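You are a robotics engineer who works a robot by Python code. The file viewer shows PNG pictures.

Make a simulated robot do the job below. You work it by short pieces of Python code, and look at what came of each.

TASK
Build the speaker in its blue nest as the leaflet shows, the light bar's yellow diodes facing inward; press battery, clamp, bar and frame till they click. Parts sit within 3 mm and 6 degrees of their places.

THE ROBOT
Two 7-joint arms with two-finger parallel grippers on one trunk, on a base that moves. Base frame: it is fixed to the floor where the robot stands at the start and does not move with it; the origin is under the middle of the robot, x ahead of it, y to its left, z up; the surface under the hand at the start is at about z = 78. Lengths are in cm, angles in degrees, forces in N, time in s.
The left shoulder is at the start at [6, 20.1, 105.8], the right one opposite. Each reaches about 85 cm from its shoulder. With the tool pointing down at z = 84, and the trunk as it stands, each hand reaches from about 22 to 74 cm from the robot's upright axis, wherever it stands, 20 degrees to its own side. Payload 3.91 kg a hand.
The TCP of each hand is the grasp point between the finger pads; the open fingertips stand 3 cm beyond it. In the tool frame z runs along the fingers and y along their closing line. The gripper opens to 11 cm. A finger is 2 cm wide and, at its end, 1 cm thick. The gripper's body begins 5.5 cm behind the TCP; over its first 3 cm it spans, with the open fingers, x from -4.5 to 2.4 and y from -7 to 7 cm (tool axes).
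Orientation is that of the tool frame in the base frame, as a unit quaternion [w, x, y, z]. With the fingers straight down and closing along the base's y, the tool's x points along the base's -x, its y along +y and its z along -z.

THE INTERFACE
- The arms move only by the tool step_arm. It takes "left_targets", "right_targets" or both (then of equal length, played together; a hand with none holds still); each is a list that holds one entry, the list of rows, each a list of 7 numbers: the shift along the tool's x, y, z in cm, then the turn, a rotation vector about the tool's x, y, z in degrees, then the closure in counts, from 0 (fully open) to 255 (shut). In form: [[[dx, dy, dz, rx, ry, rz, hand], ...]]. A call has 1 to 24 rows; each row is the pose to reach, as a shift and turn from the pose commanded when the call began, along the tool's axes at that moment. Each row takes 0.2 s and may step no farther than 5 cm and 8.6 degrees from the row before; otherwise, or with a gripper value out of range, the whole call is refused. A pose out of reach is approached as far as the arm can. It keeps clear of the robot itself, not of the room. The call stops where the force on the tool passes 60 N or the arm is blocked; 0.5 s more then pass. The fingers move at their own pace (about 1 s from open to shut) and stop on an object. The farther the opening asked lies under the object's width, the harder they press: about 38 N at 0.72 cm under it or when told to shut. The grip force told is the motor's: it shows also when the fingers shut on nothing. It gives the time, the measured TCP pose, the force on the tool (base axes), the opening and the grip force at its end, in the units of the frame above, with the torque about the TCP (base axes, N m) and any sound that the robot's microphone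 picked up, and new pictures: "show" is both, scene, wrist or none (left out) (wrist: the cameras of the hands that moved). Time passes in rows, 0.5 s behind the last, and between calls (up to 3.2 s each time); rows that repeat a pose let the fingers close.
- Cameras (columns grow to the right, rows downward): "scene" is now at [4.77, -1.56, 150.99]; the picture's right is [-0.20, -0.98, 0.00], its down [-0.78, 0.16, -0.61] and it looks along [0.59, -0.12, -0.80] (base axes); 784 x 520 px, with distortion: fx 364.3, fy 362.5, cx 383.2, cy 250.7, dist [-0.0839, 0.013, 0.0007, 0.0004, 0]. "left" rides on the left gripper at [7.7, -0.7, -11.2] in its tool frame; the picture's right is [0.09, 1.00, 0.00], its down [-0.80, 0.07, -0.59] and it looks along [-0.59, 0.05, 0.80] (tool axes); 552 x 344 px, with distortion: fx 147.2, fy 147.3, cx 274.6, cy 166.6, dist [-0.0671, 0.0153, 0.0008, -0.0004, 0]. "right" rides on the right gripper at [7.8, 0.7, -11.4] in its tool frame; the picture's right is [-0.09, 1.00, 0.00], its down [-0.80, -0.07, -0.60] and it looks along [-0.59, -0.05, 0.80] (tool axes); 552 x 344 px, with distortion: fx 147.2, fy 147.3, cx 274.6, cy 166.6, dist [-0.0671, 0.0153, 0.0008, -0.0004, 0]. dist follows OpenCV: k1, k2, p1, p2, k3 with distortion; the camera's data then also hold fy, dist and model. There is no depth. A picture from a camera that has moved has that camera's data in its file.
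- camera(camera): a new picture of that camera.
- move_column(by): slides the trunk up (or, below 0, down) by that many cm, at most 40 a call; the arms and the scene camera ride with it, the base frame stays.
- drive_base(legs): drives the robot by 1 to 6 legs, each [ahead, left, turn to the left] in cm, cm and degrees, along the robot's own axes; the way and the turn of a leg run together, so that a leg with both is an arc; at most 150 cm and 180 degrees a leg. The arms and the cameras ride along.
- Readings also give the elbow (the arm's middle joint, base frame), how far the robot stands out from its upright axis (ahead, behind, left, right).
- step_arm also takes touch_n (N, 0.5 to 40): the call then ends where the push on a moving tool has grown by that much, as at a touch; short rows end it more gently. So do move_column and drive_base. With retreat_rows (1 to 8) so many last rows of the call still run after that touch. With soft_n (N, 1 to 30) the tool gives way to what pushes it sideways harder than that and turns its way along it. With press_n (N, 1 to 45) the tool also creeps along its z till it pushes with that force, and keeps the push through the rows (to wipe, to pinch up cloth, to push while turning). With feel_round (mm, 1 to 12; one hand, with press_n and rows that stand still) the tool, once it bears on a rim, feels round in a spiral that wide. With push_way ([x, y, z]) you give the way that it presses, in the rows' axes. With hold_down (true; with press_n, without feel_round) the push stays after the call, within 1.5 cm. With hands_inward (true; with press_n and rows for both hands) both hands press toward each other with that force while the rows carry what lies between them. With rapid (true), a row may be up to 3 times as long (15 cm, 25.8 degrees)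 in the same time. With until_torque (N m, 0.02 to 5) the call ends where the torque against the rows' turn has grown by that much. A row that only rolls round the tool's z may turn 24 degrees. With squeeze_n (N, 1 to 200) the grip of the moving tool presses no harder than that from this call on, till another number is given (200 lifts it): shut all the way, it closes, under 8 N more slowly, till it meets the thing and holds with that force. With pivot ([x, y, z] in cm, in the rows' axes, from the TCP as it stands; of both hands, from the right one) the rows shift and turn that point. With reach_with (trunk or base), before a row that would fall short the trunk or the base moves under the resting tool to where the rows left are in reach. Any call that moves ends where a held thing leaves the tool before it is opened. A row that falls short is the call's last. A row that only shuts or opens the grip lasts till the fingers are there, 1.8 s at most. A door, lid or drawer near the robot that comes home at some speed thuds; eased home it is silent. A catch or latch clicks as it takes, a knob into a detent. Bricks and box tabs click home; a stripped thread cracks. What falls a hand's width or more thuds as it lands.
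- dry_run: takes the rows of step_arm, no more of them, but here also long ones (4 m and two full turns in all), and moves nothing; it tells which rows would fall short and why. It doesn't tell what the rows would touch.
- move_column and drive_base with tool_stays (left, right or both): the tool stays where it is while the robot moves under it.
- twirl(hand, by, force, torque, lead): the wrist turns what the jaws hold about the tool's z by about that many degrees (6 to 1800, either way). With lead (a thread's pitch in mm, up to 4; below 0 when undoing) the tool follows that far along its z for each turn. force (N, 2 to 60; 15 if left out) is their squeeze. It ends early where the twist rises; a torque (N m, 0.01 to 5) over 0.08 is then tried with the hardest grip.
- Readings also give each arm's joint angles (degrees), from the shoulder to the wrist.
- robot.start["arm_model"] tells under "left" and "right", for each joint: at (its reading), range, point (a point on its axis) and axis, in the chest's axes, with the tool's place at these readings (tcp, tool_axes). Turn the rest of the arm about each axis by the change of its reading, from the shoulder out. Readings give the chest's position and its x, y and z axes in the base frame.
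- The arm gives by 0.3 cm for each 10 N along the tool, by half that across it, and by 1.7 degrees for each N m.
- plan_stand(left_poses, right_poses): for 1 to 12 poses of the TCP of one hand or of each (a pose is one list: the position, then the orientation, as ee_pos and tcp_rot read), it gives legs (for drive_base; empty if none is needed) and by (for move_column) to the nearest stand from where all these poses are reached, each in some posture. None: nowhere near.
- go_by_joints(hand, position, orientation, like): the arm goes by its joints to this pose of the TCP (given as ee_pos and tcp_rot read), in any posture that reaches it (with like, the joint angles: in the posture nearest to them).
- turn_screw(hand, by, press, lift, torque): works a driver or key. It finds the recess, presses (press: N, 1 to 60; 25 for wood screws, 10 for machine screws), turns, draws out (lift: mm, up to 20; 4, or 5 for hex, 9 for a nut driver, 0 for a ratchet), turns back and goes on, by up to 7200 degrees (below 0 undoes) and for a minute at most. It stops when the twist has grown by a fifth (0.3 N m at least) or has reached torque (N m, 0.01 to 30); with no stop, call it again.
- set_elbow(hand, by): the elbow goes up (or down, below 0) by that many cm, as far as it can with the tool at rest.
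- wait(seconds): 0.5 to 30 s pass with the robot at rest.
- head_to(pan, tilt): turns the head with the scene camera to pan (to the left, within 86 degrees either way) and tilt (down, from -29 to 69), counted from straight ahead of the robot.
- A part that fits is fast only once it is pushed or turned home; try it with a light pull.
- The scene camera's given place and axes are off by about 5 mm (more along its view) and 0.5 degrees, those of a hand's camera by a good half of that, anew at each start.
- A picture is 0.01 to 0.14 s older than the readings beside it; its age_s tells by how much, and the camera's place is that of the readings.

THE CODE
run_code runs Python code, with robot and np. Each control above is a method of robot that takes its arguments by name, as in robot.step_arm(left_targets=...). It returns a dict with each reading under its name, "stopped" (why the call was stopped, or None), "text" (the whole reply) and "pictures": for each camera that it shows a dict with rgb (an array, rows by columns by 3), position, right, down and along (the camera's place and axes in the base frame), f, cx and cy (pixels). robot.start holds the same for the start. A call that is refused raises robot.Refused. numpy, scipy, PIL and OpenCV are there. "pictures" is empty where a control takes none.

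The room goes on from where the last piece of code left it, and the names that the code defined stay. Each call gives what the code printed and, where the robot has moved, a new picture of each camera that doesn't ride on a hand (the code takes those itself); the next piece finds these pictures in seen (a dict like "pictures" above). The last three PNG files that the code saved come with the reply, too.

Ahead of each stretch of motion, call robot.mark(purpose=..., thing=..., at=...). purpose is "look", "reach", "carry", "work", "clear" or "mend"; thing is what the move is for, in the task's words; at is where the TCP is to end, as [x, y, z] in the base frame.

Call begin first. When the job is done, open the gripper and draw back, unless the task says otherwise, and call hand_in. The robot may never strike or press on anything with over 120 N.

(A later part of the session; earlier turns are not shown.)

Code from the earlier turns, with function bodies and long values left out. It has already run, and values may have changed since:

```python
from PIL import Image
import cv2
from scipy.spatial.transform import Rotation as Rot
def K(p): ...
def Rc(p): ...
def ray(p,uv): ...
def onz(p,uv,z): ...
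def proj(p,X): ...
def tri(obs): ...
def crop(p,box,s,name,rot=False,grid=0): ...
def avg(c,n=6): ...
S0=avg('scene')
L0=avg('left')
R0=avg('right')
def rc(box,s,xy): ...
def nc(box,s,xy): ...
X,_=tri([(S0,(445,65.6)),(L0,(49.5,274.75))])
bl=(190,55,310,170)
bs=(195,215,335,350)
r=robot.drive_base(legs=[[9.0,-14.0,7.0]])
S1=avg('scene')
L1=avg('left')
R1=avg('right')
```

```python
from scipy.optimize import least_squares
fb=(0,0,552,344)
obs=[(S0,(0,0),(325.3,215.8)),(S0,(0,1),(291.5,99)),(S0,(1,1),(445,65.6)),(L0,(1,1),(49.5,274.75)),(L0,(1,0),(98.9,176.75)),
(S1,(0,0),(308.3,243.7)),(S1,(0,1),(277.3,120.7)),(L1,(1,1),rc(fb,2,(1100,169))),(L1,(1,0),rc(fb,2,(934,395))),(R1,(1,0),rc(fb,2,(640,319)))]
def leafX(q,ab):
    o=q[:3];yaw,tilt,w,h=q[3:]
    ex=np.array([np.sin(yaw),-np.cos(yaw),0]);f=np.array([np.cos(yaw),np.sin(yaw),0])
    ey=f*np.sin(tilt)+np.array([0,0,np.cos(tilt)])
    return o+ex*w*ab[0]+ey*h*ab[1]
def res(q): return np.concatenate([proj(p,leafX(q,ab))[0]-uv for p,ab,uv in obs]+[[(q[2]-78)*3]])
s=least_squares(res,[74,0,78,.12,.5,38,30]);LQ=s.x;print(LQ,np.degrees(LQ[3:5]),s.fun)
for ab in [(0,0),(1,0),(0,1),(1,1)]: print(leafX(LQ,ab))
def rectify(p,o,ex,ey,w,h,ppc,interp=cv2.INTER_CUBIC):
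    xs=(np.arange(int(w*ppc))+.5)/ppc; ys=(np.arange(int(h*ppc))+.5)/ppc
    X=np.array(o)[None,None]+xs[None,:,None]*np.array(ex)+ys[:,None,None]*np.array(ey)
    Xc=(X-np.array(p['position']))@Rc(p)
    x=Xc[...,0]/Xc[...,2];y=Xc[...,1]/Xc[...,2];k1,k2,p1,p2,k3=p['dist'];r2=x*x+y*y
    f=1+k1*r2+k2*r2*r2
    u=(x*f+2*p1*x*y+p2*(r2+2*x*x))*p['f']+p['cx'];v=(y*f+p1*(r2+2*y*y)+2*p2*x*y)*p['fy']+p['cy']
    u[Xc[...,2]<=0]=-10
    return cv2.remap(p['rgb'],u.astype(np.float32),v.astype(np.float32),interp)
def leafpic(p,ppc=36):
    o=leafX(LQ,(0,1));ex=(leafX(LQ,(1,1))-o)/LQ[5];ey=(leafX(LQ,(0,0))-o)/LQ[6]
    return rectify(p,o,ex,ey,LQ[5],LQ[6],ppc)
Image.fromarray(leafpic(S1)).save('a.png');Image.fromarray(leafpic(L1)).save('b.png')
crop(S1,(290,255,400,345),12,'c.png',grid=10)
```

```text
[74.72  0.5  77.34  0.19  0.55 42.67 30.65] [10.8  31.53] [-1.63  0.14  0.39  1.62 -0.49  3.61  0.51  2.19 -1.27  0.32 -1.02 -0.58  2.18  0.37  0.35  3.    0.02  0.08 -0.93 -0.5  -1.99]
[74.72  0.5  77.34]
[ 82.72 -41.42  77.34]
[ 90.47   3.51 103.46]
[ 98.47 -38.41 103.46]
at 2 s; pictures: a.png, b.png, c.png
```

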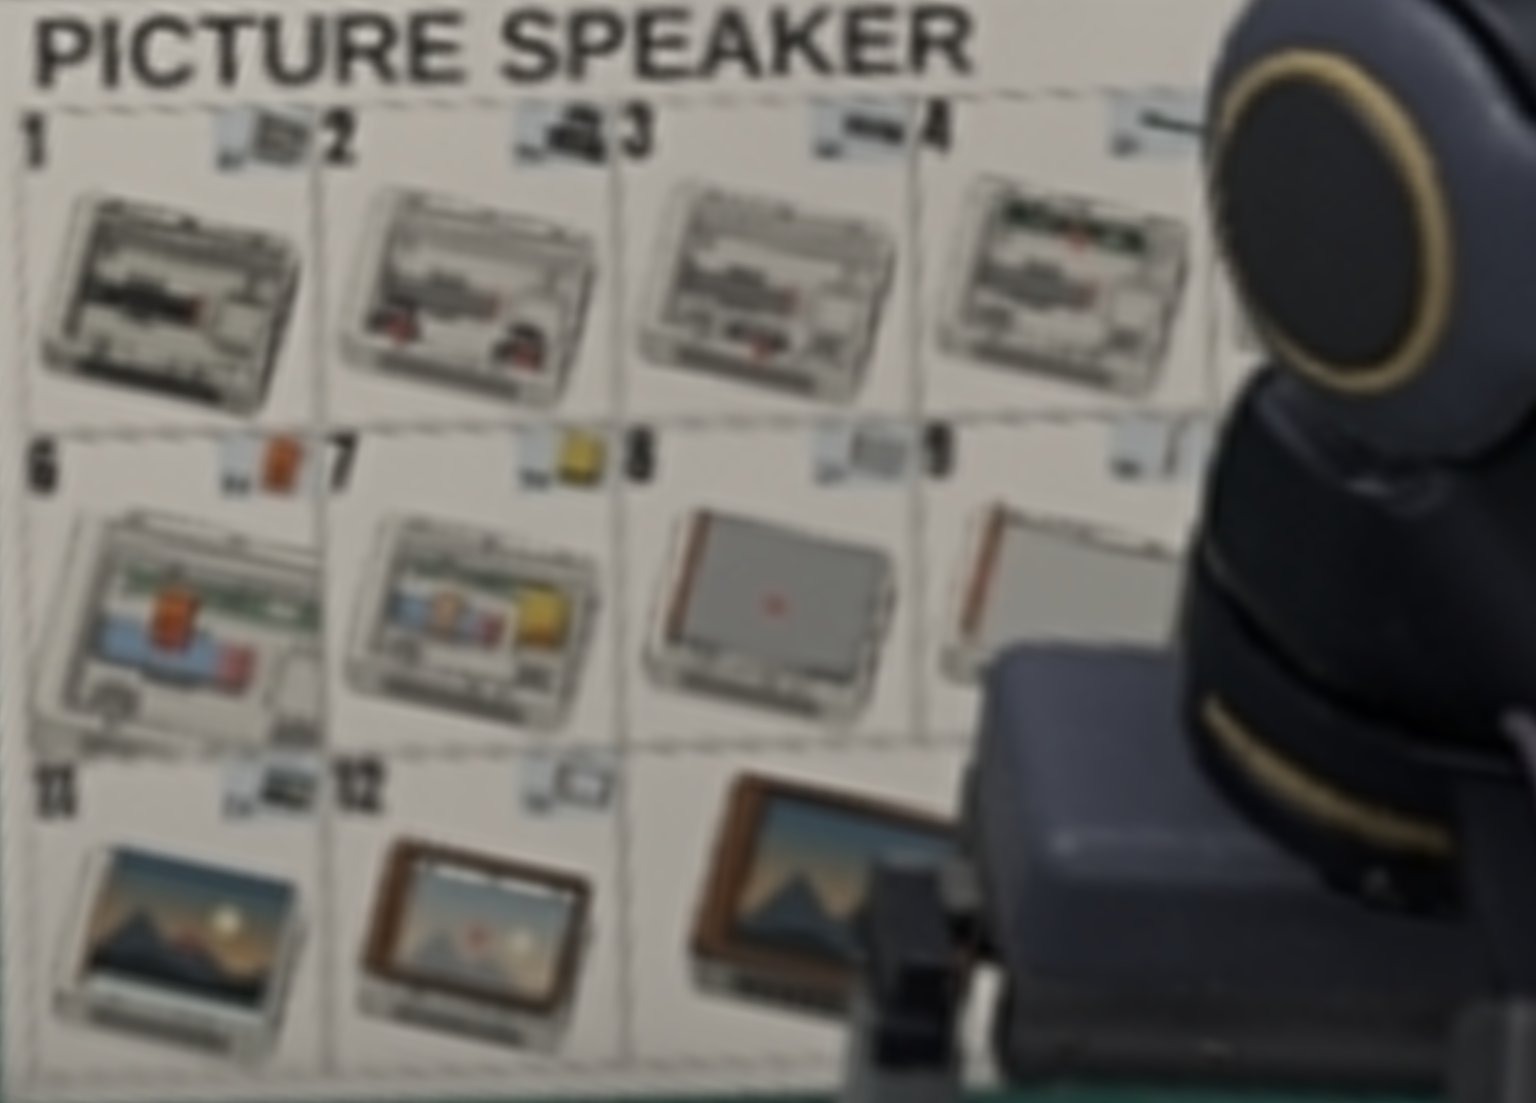

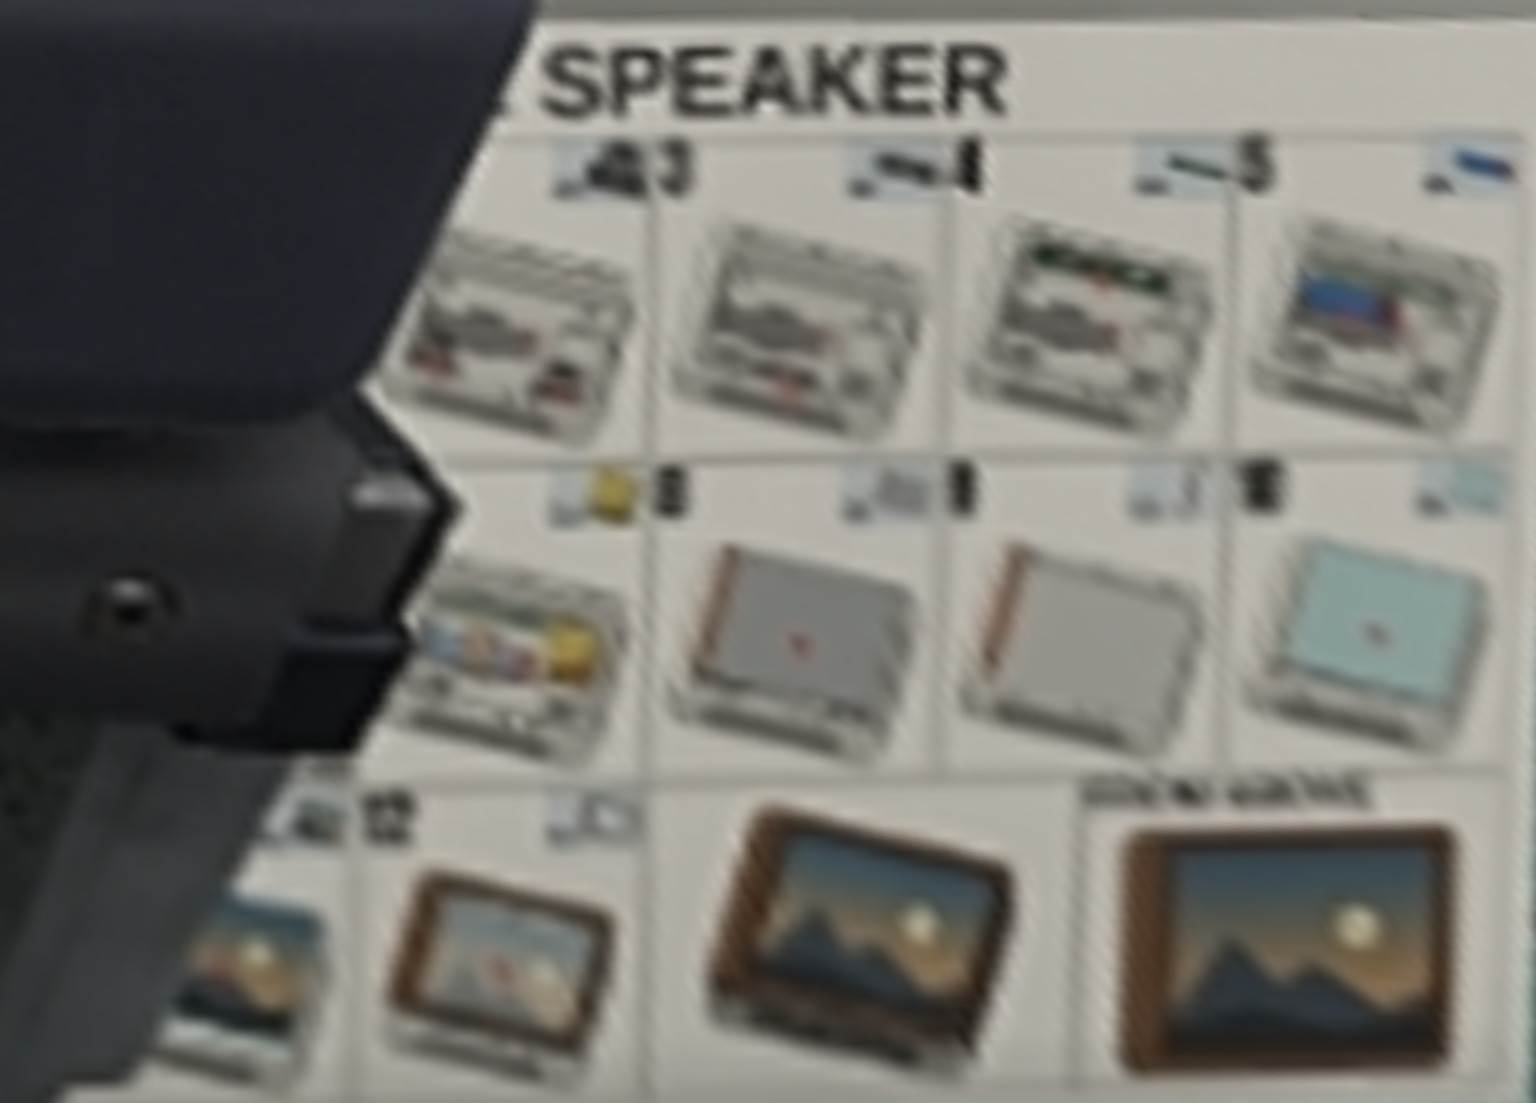

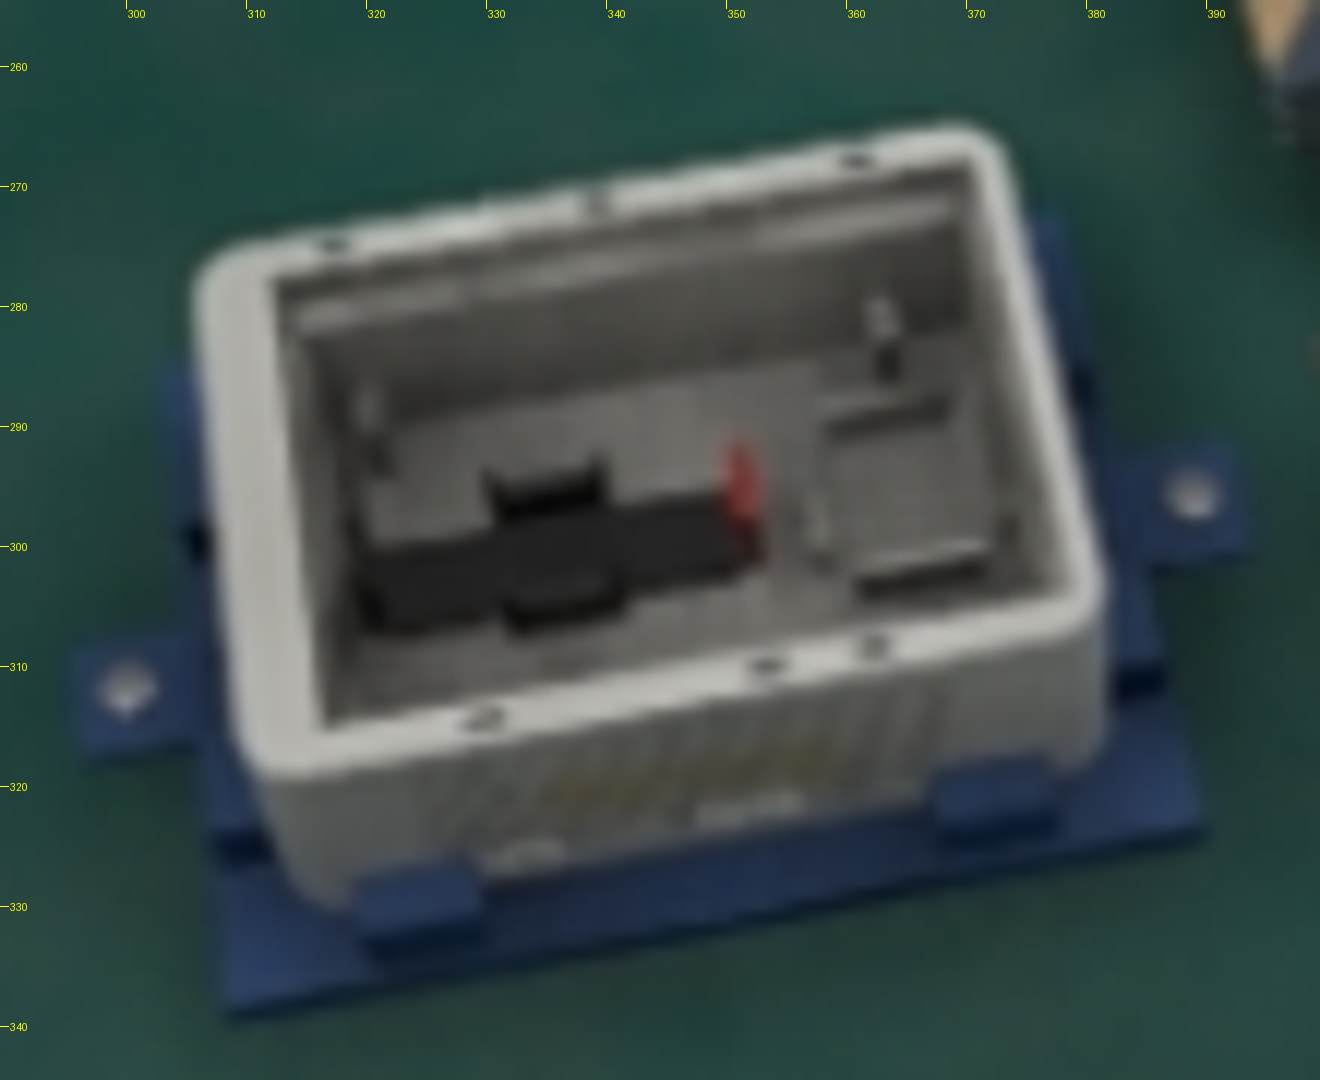

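```python
from scipy.spatial.transform import Slerp
def q2R(q): return Rot.from_quat([q[1],q[2],q[3],q[0]]).as_matrix()
def Rz(a): return Rot.from_euler('z',a,degrees=True).as_matrix()
RD=np.diag([-1.,1,-1])
YAW=7.2
def Rtool(yaw): return Rz(YAW+yaw)@RD
for rr,pl,pr in [(robot.start,L0,R0),(r,L1,R1)]:
    for h,p in [('left',pl),('right',pr)]:
        R=q2R(rr[h+'_tcp_rot']); print(h,R.T@(p['position']-np.array(rr[h+'_ee_pos'])),np.degrees(Rot.from_matrix(R.T@Rc(p)).as_rotvec()))
CMD={h:dict(p=np.array(r[h+'_ee_pos'],float),R=q2R(r[h+'_tcp_rot']),g=0.) for h in ['left','right']}
LOG=[];LAST=r
def cnt(w): return float(np.clip((11-w)/11*255,0,255))
def path(h,wps,v=3.5,w=8.0,n=None,ease=True,rnd=2.5):
    # wps: list of (pos,R or None,width or None); returns poses along a rounded path
    c=CMD[h];P=[c['p']];Rs=[c['R']];G=[c['g']]
    for p,R,g in wps:
        P.append(np.array(p,float));Rs.append(Rs[-1] if R is None else R);G.append(G[-1] if g is None else cnt(g))
    d=[max(np.linalg.norm(P[i+1]-P[i])/v,np.degrees(Rot.from_matrix(Rs[i].T@Rs[i+1]).magnitude())/w,1e-3) for i in range(len(P)-1)]
    T=np.r_[0,np.cumsum(d)];tot=T[-1]
    if n is None: n=max(1,int(np.ceil(tot+(1.0 if ease and tot>1.5 else 0))))
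    wt=np.ones(n)
    if ease and n>=3 and n-1>=tot: wt[0]=wt[-1]=.5
    ts=np.clip(np.cumsum(wt)/wt.sum()*tot,0,tot)
    sl=Slerp(T,Rot.from_matrix(np.array(Rs)));P=np.array(P)
    lin=lambda t:np.array([np.interp(t,T,P[:,k]) for k in range(3)])
    out=[]
    for t in ts:
        p=lin(t)
        for i in range(1,len(P)-1):
            la=np.linalg.norm(P[i]-P[i-1]);lb=np.linalg.norm(P[i+1]-P[i])
            if la<1e-3 or lb<1e-3 or rnd<=0: continue
            ta=T[i]-d[i-1]*min(.4,rnd/la);tb=T[i]+d[i]*min(.4,rnd/lb)
            if ta<t<tb:
                s=(t-ta)/(T[i]-ta)*.5 if t<T[i] else .5+(t-T[i])/(tb-T[i])*.5
                p=(1-s)**2*lin(ta)+2*s*(1-s)*P[i]+s*s*lin(tb)
        out.append((p,sl(t).as_matrix(),float(np.interp(t,T,G))))
    return out
def rows_of(h,poses):
    c=CMD[h]
    return [[*map(float,c['R'].T@(p-c['p'])),*map(float,np.degrees(Rot.from_matrix(c['R'].T@R).as_rotvec())),float(g)] for p,R,g in poses]
def brief(r,hs):
    for h in hs:
        R=q2R(r[h+'_tcp_rot']);e=np.degrees(Rot.from_matrix(R@CMD[h]['R'].T).as_rotvec())
        print(f"t={r['time']} {h} pos",np.array(r[h+'_ee_pos']),'err',np.array(r[h+'_ee_pos'])-CMD[h]['p'],'rot err',e,'F',r[h+'_wrist_force'],'T',r[h+'_wrist_torque'],'open',r[h+'_opening'],'grip',r[h+'_grasp_force'])
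    known=('time','left_','right_','trunk','robot x','stands','chest','head pan')
    ex=[l for l in r['text'].split('\n') if not l.startswith(known) or 'mean' in l]
    if ex or r['stopped']: print('  !!',r['stopped'],ex)
def run(quiet=False,**kw):
    global LAST
    hp={h:list(kw.pop(h)) for h in ['left','right'] if h in kw}
    n=max(len(v) for v in hp.values())
    for h in hp: hp[h]+= [hp[h][-1]]*(n-len(hp[h]))
    k=int(np.ceil(n/24));m=int(np.ceil(n/k))
    for i in range(0,n,m):
        a={h+'_targets':[rows_of(h,hp[h][i:i+m])] for h in hp}
        r=robot.step_arm(**a,**kw);LAST=r
        resync=bool(r['stopped']) or 'press_n' in kw or 'soft_n' in kw
        for h in hp:
            p,R,g=hp[h][i:i+m][-1];CMD[h]=dict(p=p.copy(),R=R.copy(),g=g)
        if not quiet or r['stopped']: brief(r,hp)
        for h in hp:
            if resync: CMD[h]['p']=np.array(r[h+'_ee_pos'],float)
            LOG.append((h,dict(CMD[h]),{k:v for k,v in r.items() if k!='pictures'},resync))
        if r['stopped']: break
    return r
def dry(**hp):
    print(robot.dry_run(**{h+'_targets':[rows_of(h,hp[h])] for h in hp})['text'])
VIEWS={}
def snap(h,name,n=6):
    p=avg(h,n);p['cmd']=dict(CMD[h]);p['read']={k:v for k,v in LAST.items() if k!='pictures'};p['hand']=h;VIEWS[name]=p;return p
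pl=path('left',[((61,-6.5,93),Rtool(0),None)],n=9)
pr=path('right',[((58,-39,102),Rtool(0),None)],n=9)
dry(left=pl,right=pr)
```

```text
left [  7.62  -0.6  -11.08] [-29.61 -27.01  81.85]
right [  8.08   0.7  -11.23] [-27.59 -30.14  91.49]
left [  7.75  -0.59 -11.08] [-29.58 -26.93  81.93]
right [  7.81   0.89 -11.31] [-27.64 -30.2   91.52]
every row is in reach
at 2 s; pictures: scene
```

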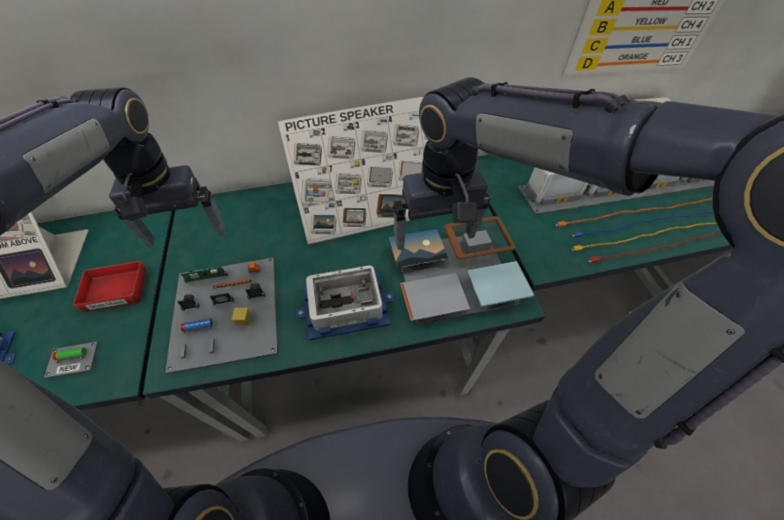

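```python
def Ry(a): return Rot.from_euler('y',a,degrees=True).as_matrix()
def Rx(a): return Rot.from_euler('x',a,degrees=True).as_matrix()
MOUNT={'left':np.array([7.7,-0.68,-11.17]),'right':np.array([7.83,0.72,-11.37])}
foot=leafX(LQ,(19.5/LQ[5],1-13/LQ[6]));yw=np.degrees(LQ[3]);nrm=Rz(yw)@np.array([-np.cos(LQ[4]),0,np.sin(LQ[4])])
Rl=Rz(yw-5)@Ry(-53)@RD
cam=foot+nrm*19.5;tcp=cam-Rl@MOUNT['left'];print(tcp,Rl[:,2],'tip clearance',(tcp+3*Rl[:,2]-foot)@nrm)
pl=path('left',[(tcp,Rl,4.0)],n=14)
pr=path('right',[((58,-42,102),Rtool(0),None)],n=7);pr+=[pr[-1]]*7
dry(left=pl,right=pr)
robot.mark(purpose="look",thing="leaflet",at=[float(x) for x in tcp])
r=run(left=pl,right=pr)
L2=snap('left','L2',10);R2=snap('right','R2')
a=leafpic(L2,60)
Image.fromarray(a[150:1350,:1550]).save('a.png');Image.fromarray(a[150:1350,1000:]).save('b.png');crop(R2,(0,0,552,344),2,'c.png',rot=True)
```

```text
[ 84.54 -17.99 102.01] [ 0.79  0.08 -0.6 ] tip clearance 4.662202069713117
every row is in reach
t=5.7 left pos [ 84.49 -17.97 102.05] err [-0.05  0.02  0.04] rot err [0.15 0.19 0.3 ] F [-0.8, -0.7, -0.5] T [0.03, -0.01, -0.01] open 3.99 grip 0.1
t=5.7 right pos [ 57.72 -41.7  102.06] err [-0.28  0.3   0.06] rot err [ 0.11  0.12 -0.09] F [1.3, -0.1, -0.2] T [-0.02, 0.02, 0.0] open 10.97 grip 0.0
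  !! None ["left joints allow a turn about the tool's z of: [230.0, -130.0]", "right joints allow a turn about the tool's z of: [230.0, -180.0]"]
at 6 s; pictures: scene, a.png, b.png, c.png
```

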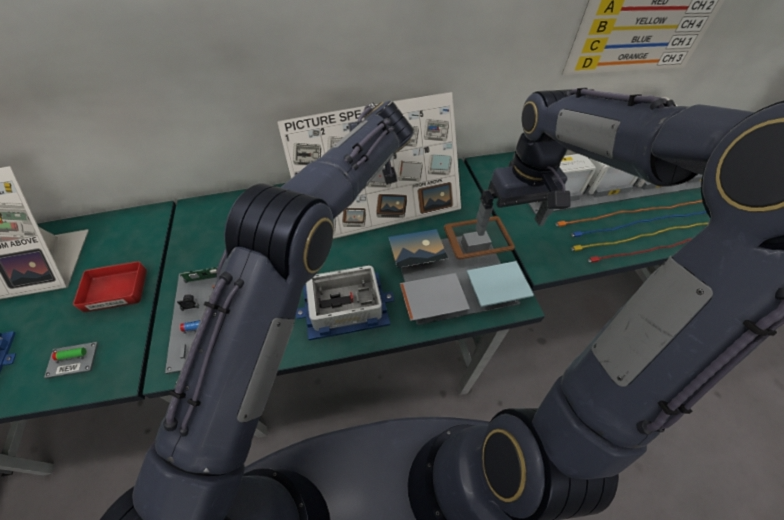

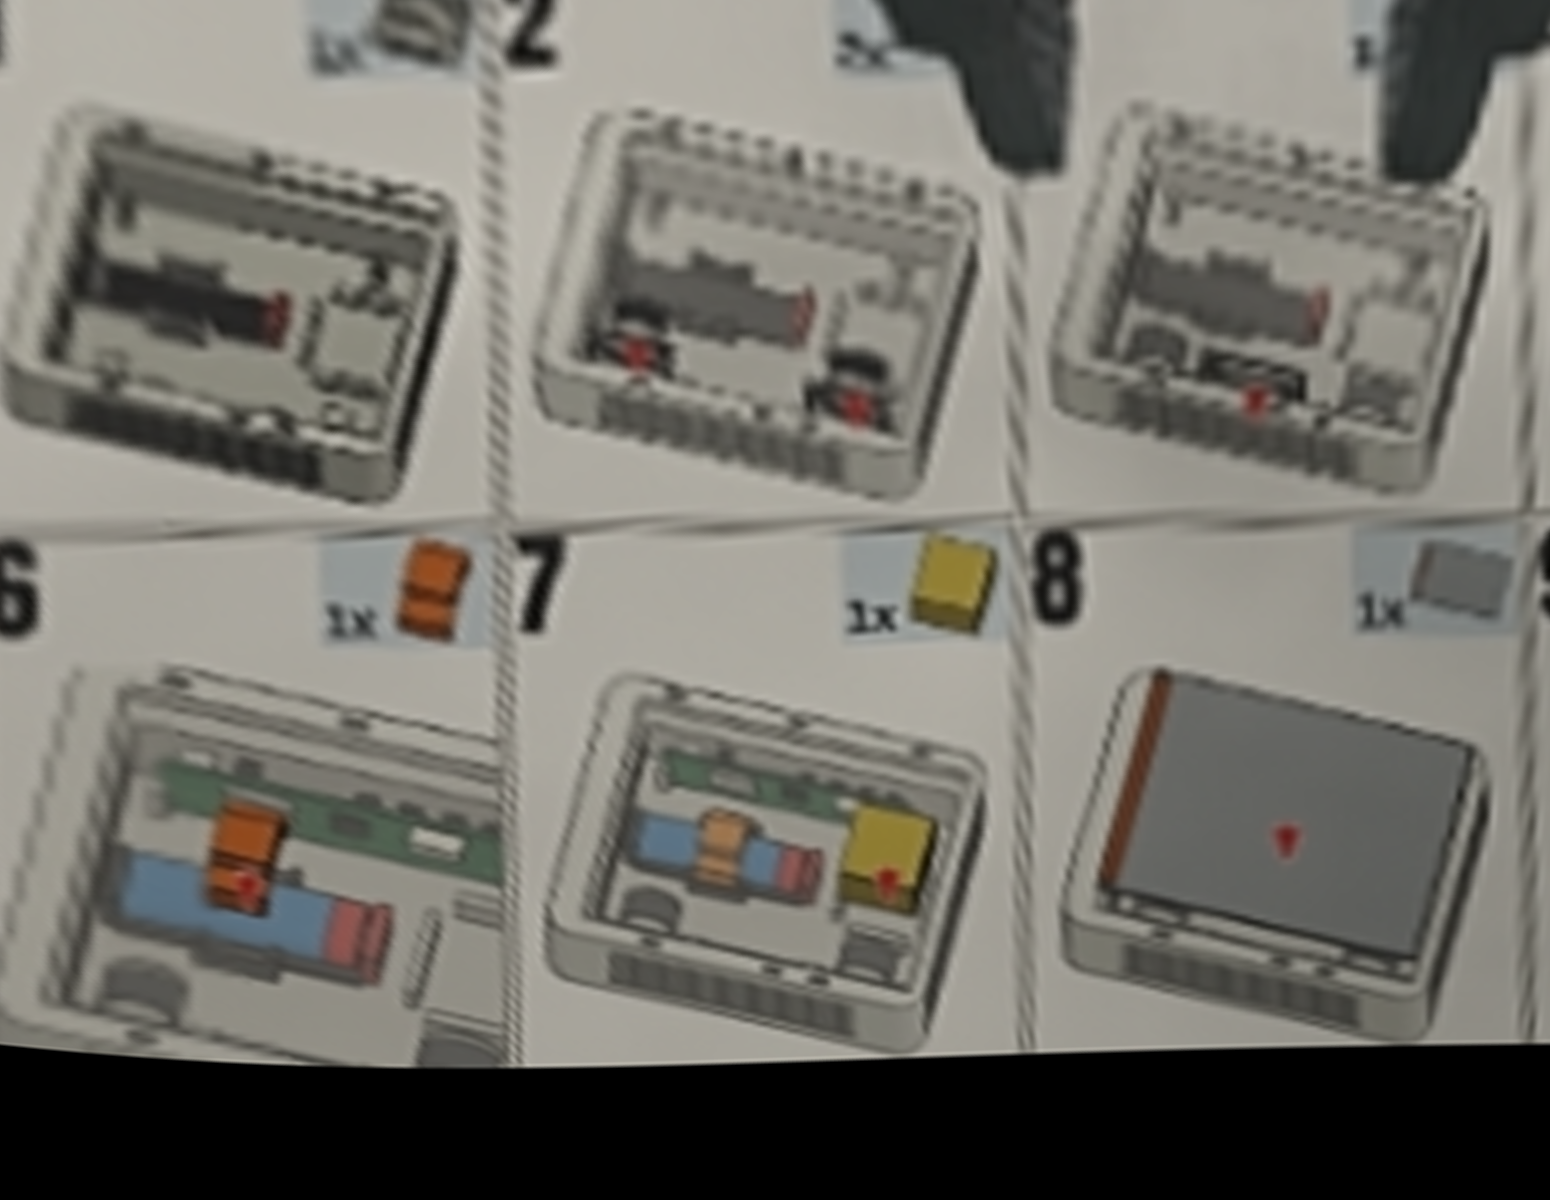

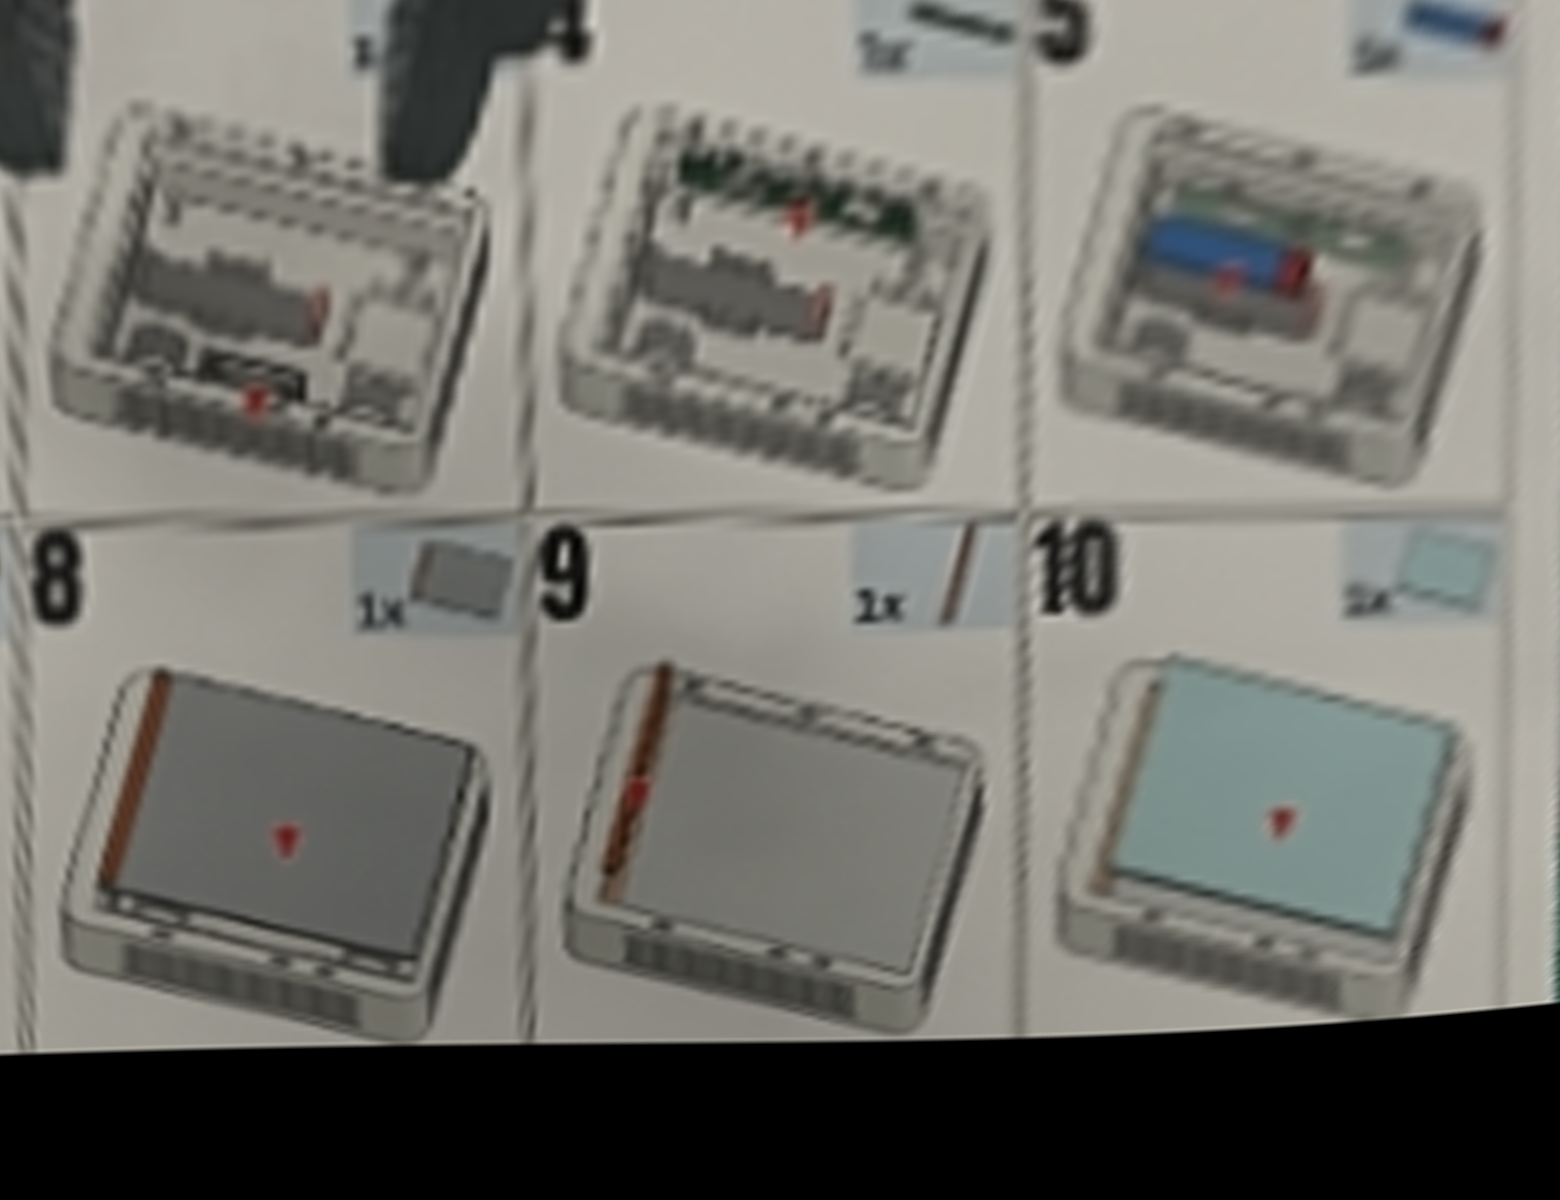

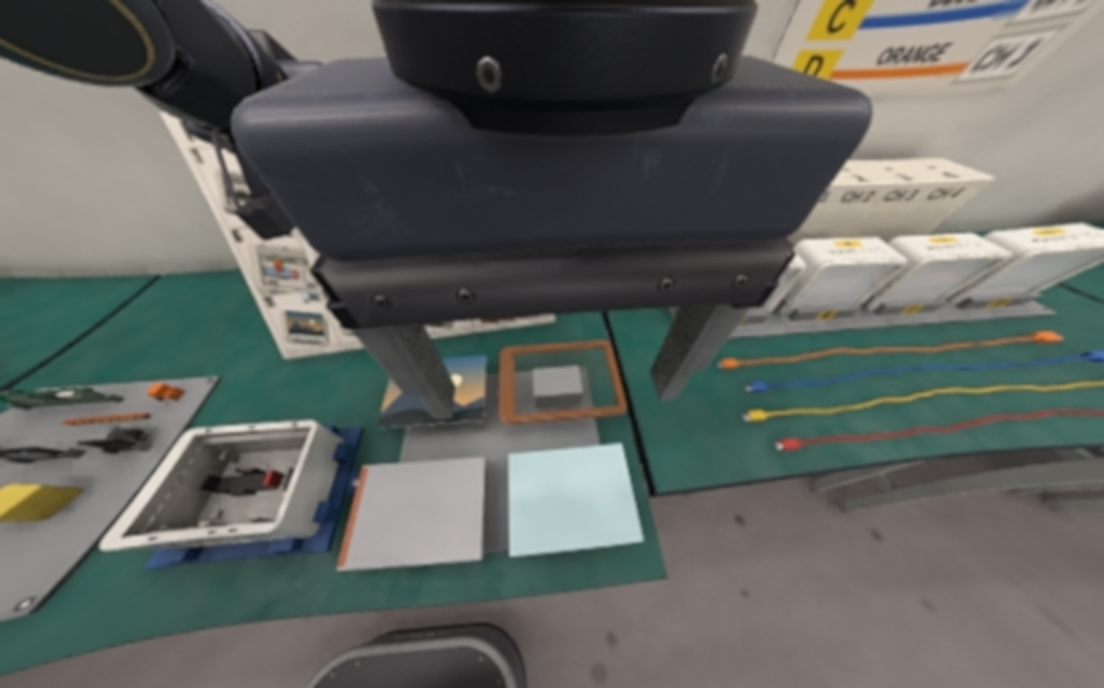

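```python
Rl=Rz(YAW)@Ry(10)@RD
tcp=np.array([56.5,-8.9,101.3])-Rl@MOUNT['left'];print(tcp,tcp+3*Rl[:,2])
pl=path('left',[(tcp,Rl,None)],n=12)
robot.mark(purpose="look",thing="housing in the blue nest",at=[float(x) for x in tcp])
r=run(left=pl)
L3=snap('left','L3',12)
for p in [L2,L3]: print(p['cmd']['R'].T@(p['position']-p['cmd']['p']),np.degrees(Rot.from_matrix(p['cmd']['R'].T@Rc(p)).as_rotvec()))
crop(L3,(0,0,552,344),2,'a.png',rot=True);crop(L3,(170,0,380,150),7,'b.png',rot=True)
```

```text
[62.01 -7.52 88.96] [61.5  -7.58 86.01]
t=9.1 left pos [61.9  -7.51 88.93] err [-0.11  0.01 -0.03] rot err [ 0.04 -0.11 -0.29] F [-0.9, 0.3, 0.6] T [0.0, 0.02, 0.02] open 3.99 grip 0.0
  !! None ["left joints allow a turn about the tool's z of: [230.0, -170.0]"]
[  7.59  -0.59 -11.29] [-29.51 -26.7   81.9 ]
[  7.87  -0.73 -10.94] [-29.53 -27.05  82.08]
at 9 s; pictures: scene, a.png, b.png
```

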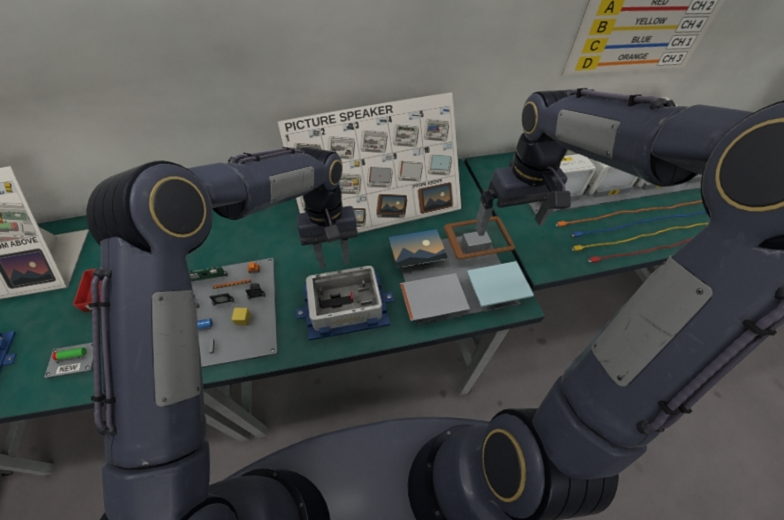

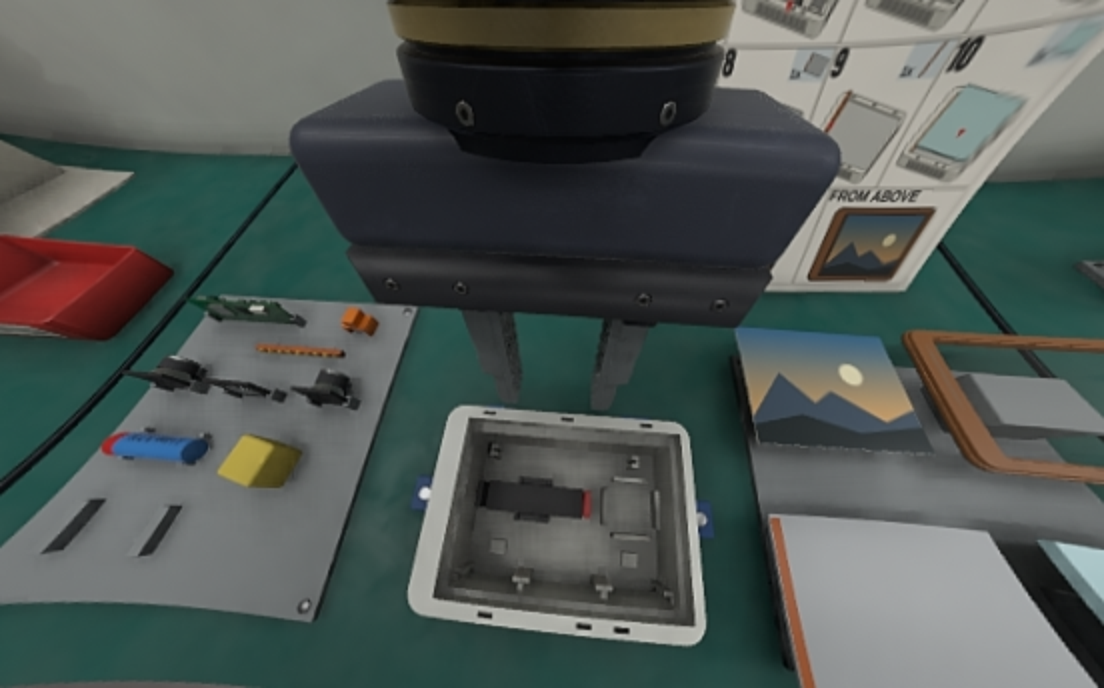

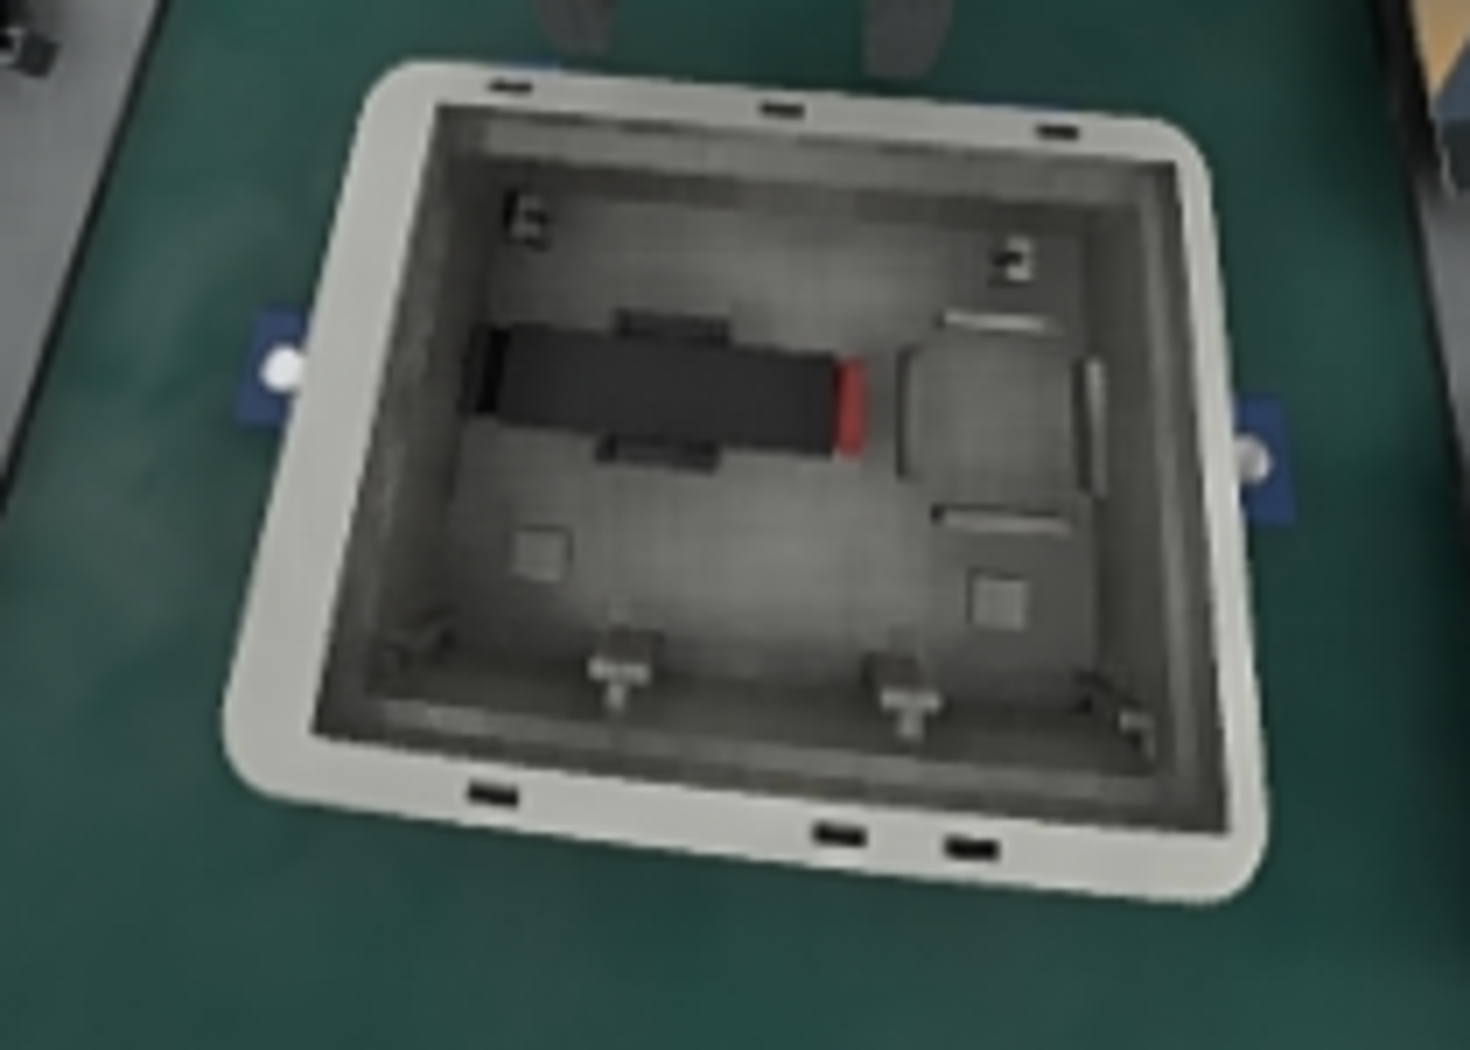

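```python
from scipy import ndimage as ndi
def gray(p): return p['rgb'].astype(float)@[.3,.59,.11]
def blob(p,uv,rad=(5,3),dark=True):
    g=gray(p);u,v=uv
    for it in range(4):
        xs=np.arange(-rad[0],rad[0]+.01,.25);ys=np.arange(-rad[1],rad[1]+.01,.25)
        X,Y=np.meshgrid(u+xs,v+ys);a=ndi.map_coordinates(g,[Y,X],order=1)
        if dark:a=-a
        w=np.clip(a-(np.median(a)+.35*(a.max()-np.median(a))),0,None);u=(w*X).sum()/w.sum();v=(w*Y).sum()/w.sum()
    return np.array([u,v])
b=(170,0,380,150)
h3={n:blob(L3,rc(b,7,xy),(5,2.2)) for n,xy in dict(h0=(511,87),h1=(782,109),h2=(1057,131),h3=(493,795),h4=(839,835),h5=(972,849)).items()}
for n in h3: print(n,h3[n],onz(L3,h3[n],83.3))
def enh(p,lo=0,hi=255,gam=1.):
    q=dict(p);q['rgb']=(np.clip((p['rgb'].astype(float)-lo)/(hi-lo),0,1)**gam*255).astype(np.uint8);return q
crop(enh(L3,20,160),(198,22,345,80),10,'a.png',rot=True)
crop(enh(L1,20,190),(98,25,222,110),11,'b.png',rot=True)
crop(enh(L3,0,150,.7),(355,105,505,205),10,'c.png',rot=True)
```

```text
h0 [306.41 137.01] [[60.16 -3.84 83.3 ]]
h1 [267.69 133.73] [[60.74 -8.62 83.3 ]]
h2 [228.22 130.6 ] [[ 61.31 -13.37  83.3 ]]
h3 [308.97  35.79] [[50.36 -6.52 83.3 ]]
h4 [259.53  30.02] [[ 50.95 -11.29  83.3 ]]
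h5 [240.59  28.15] [[ 51.17 -13.08  83.3 ]]
at 9 s; pictures: a.png, b.png, c.png
```

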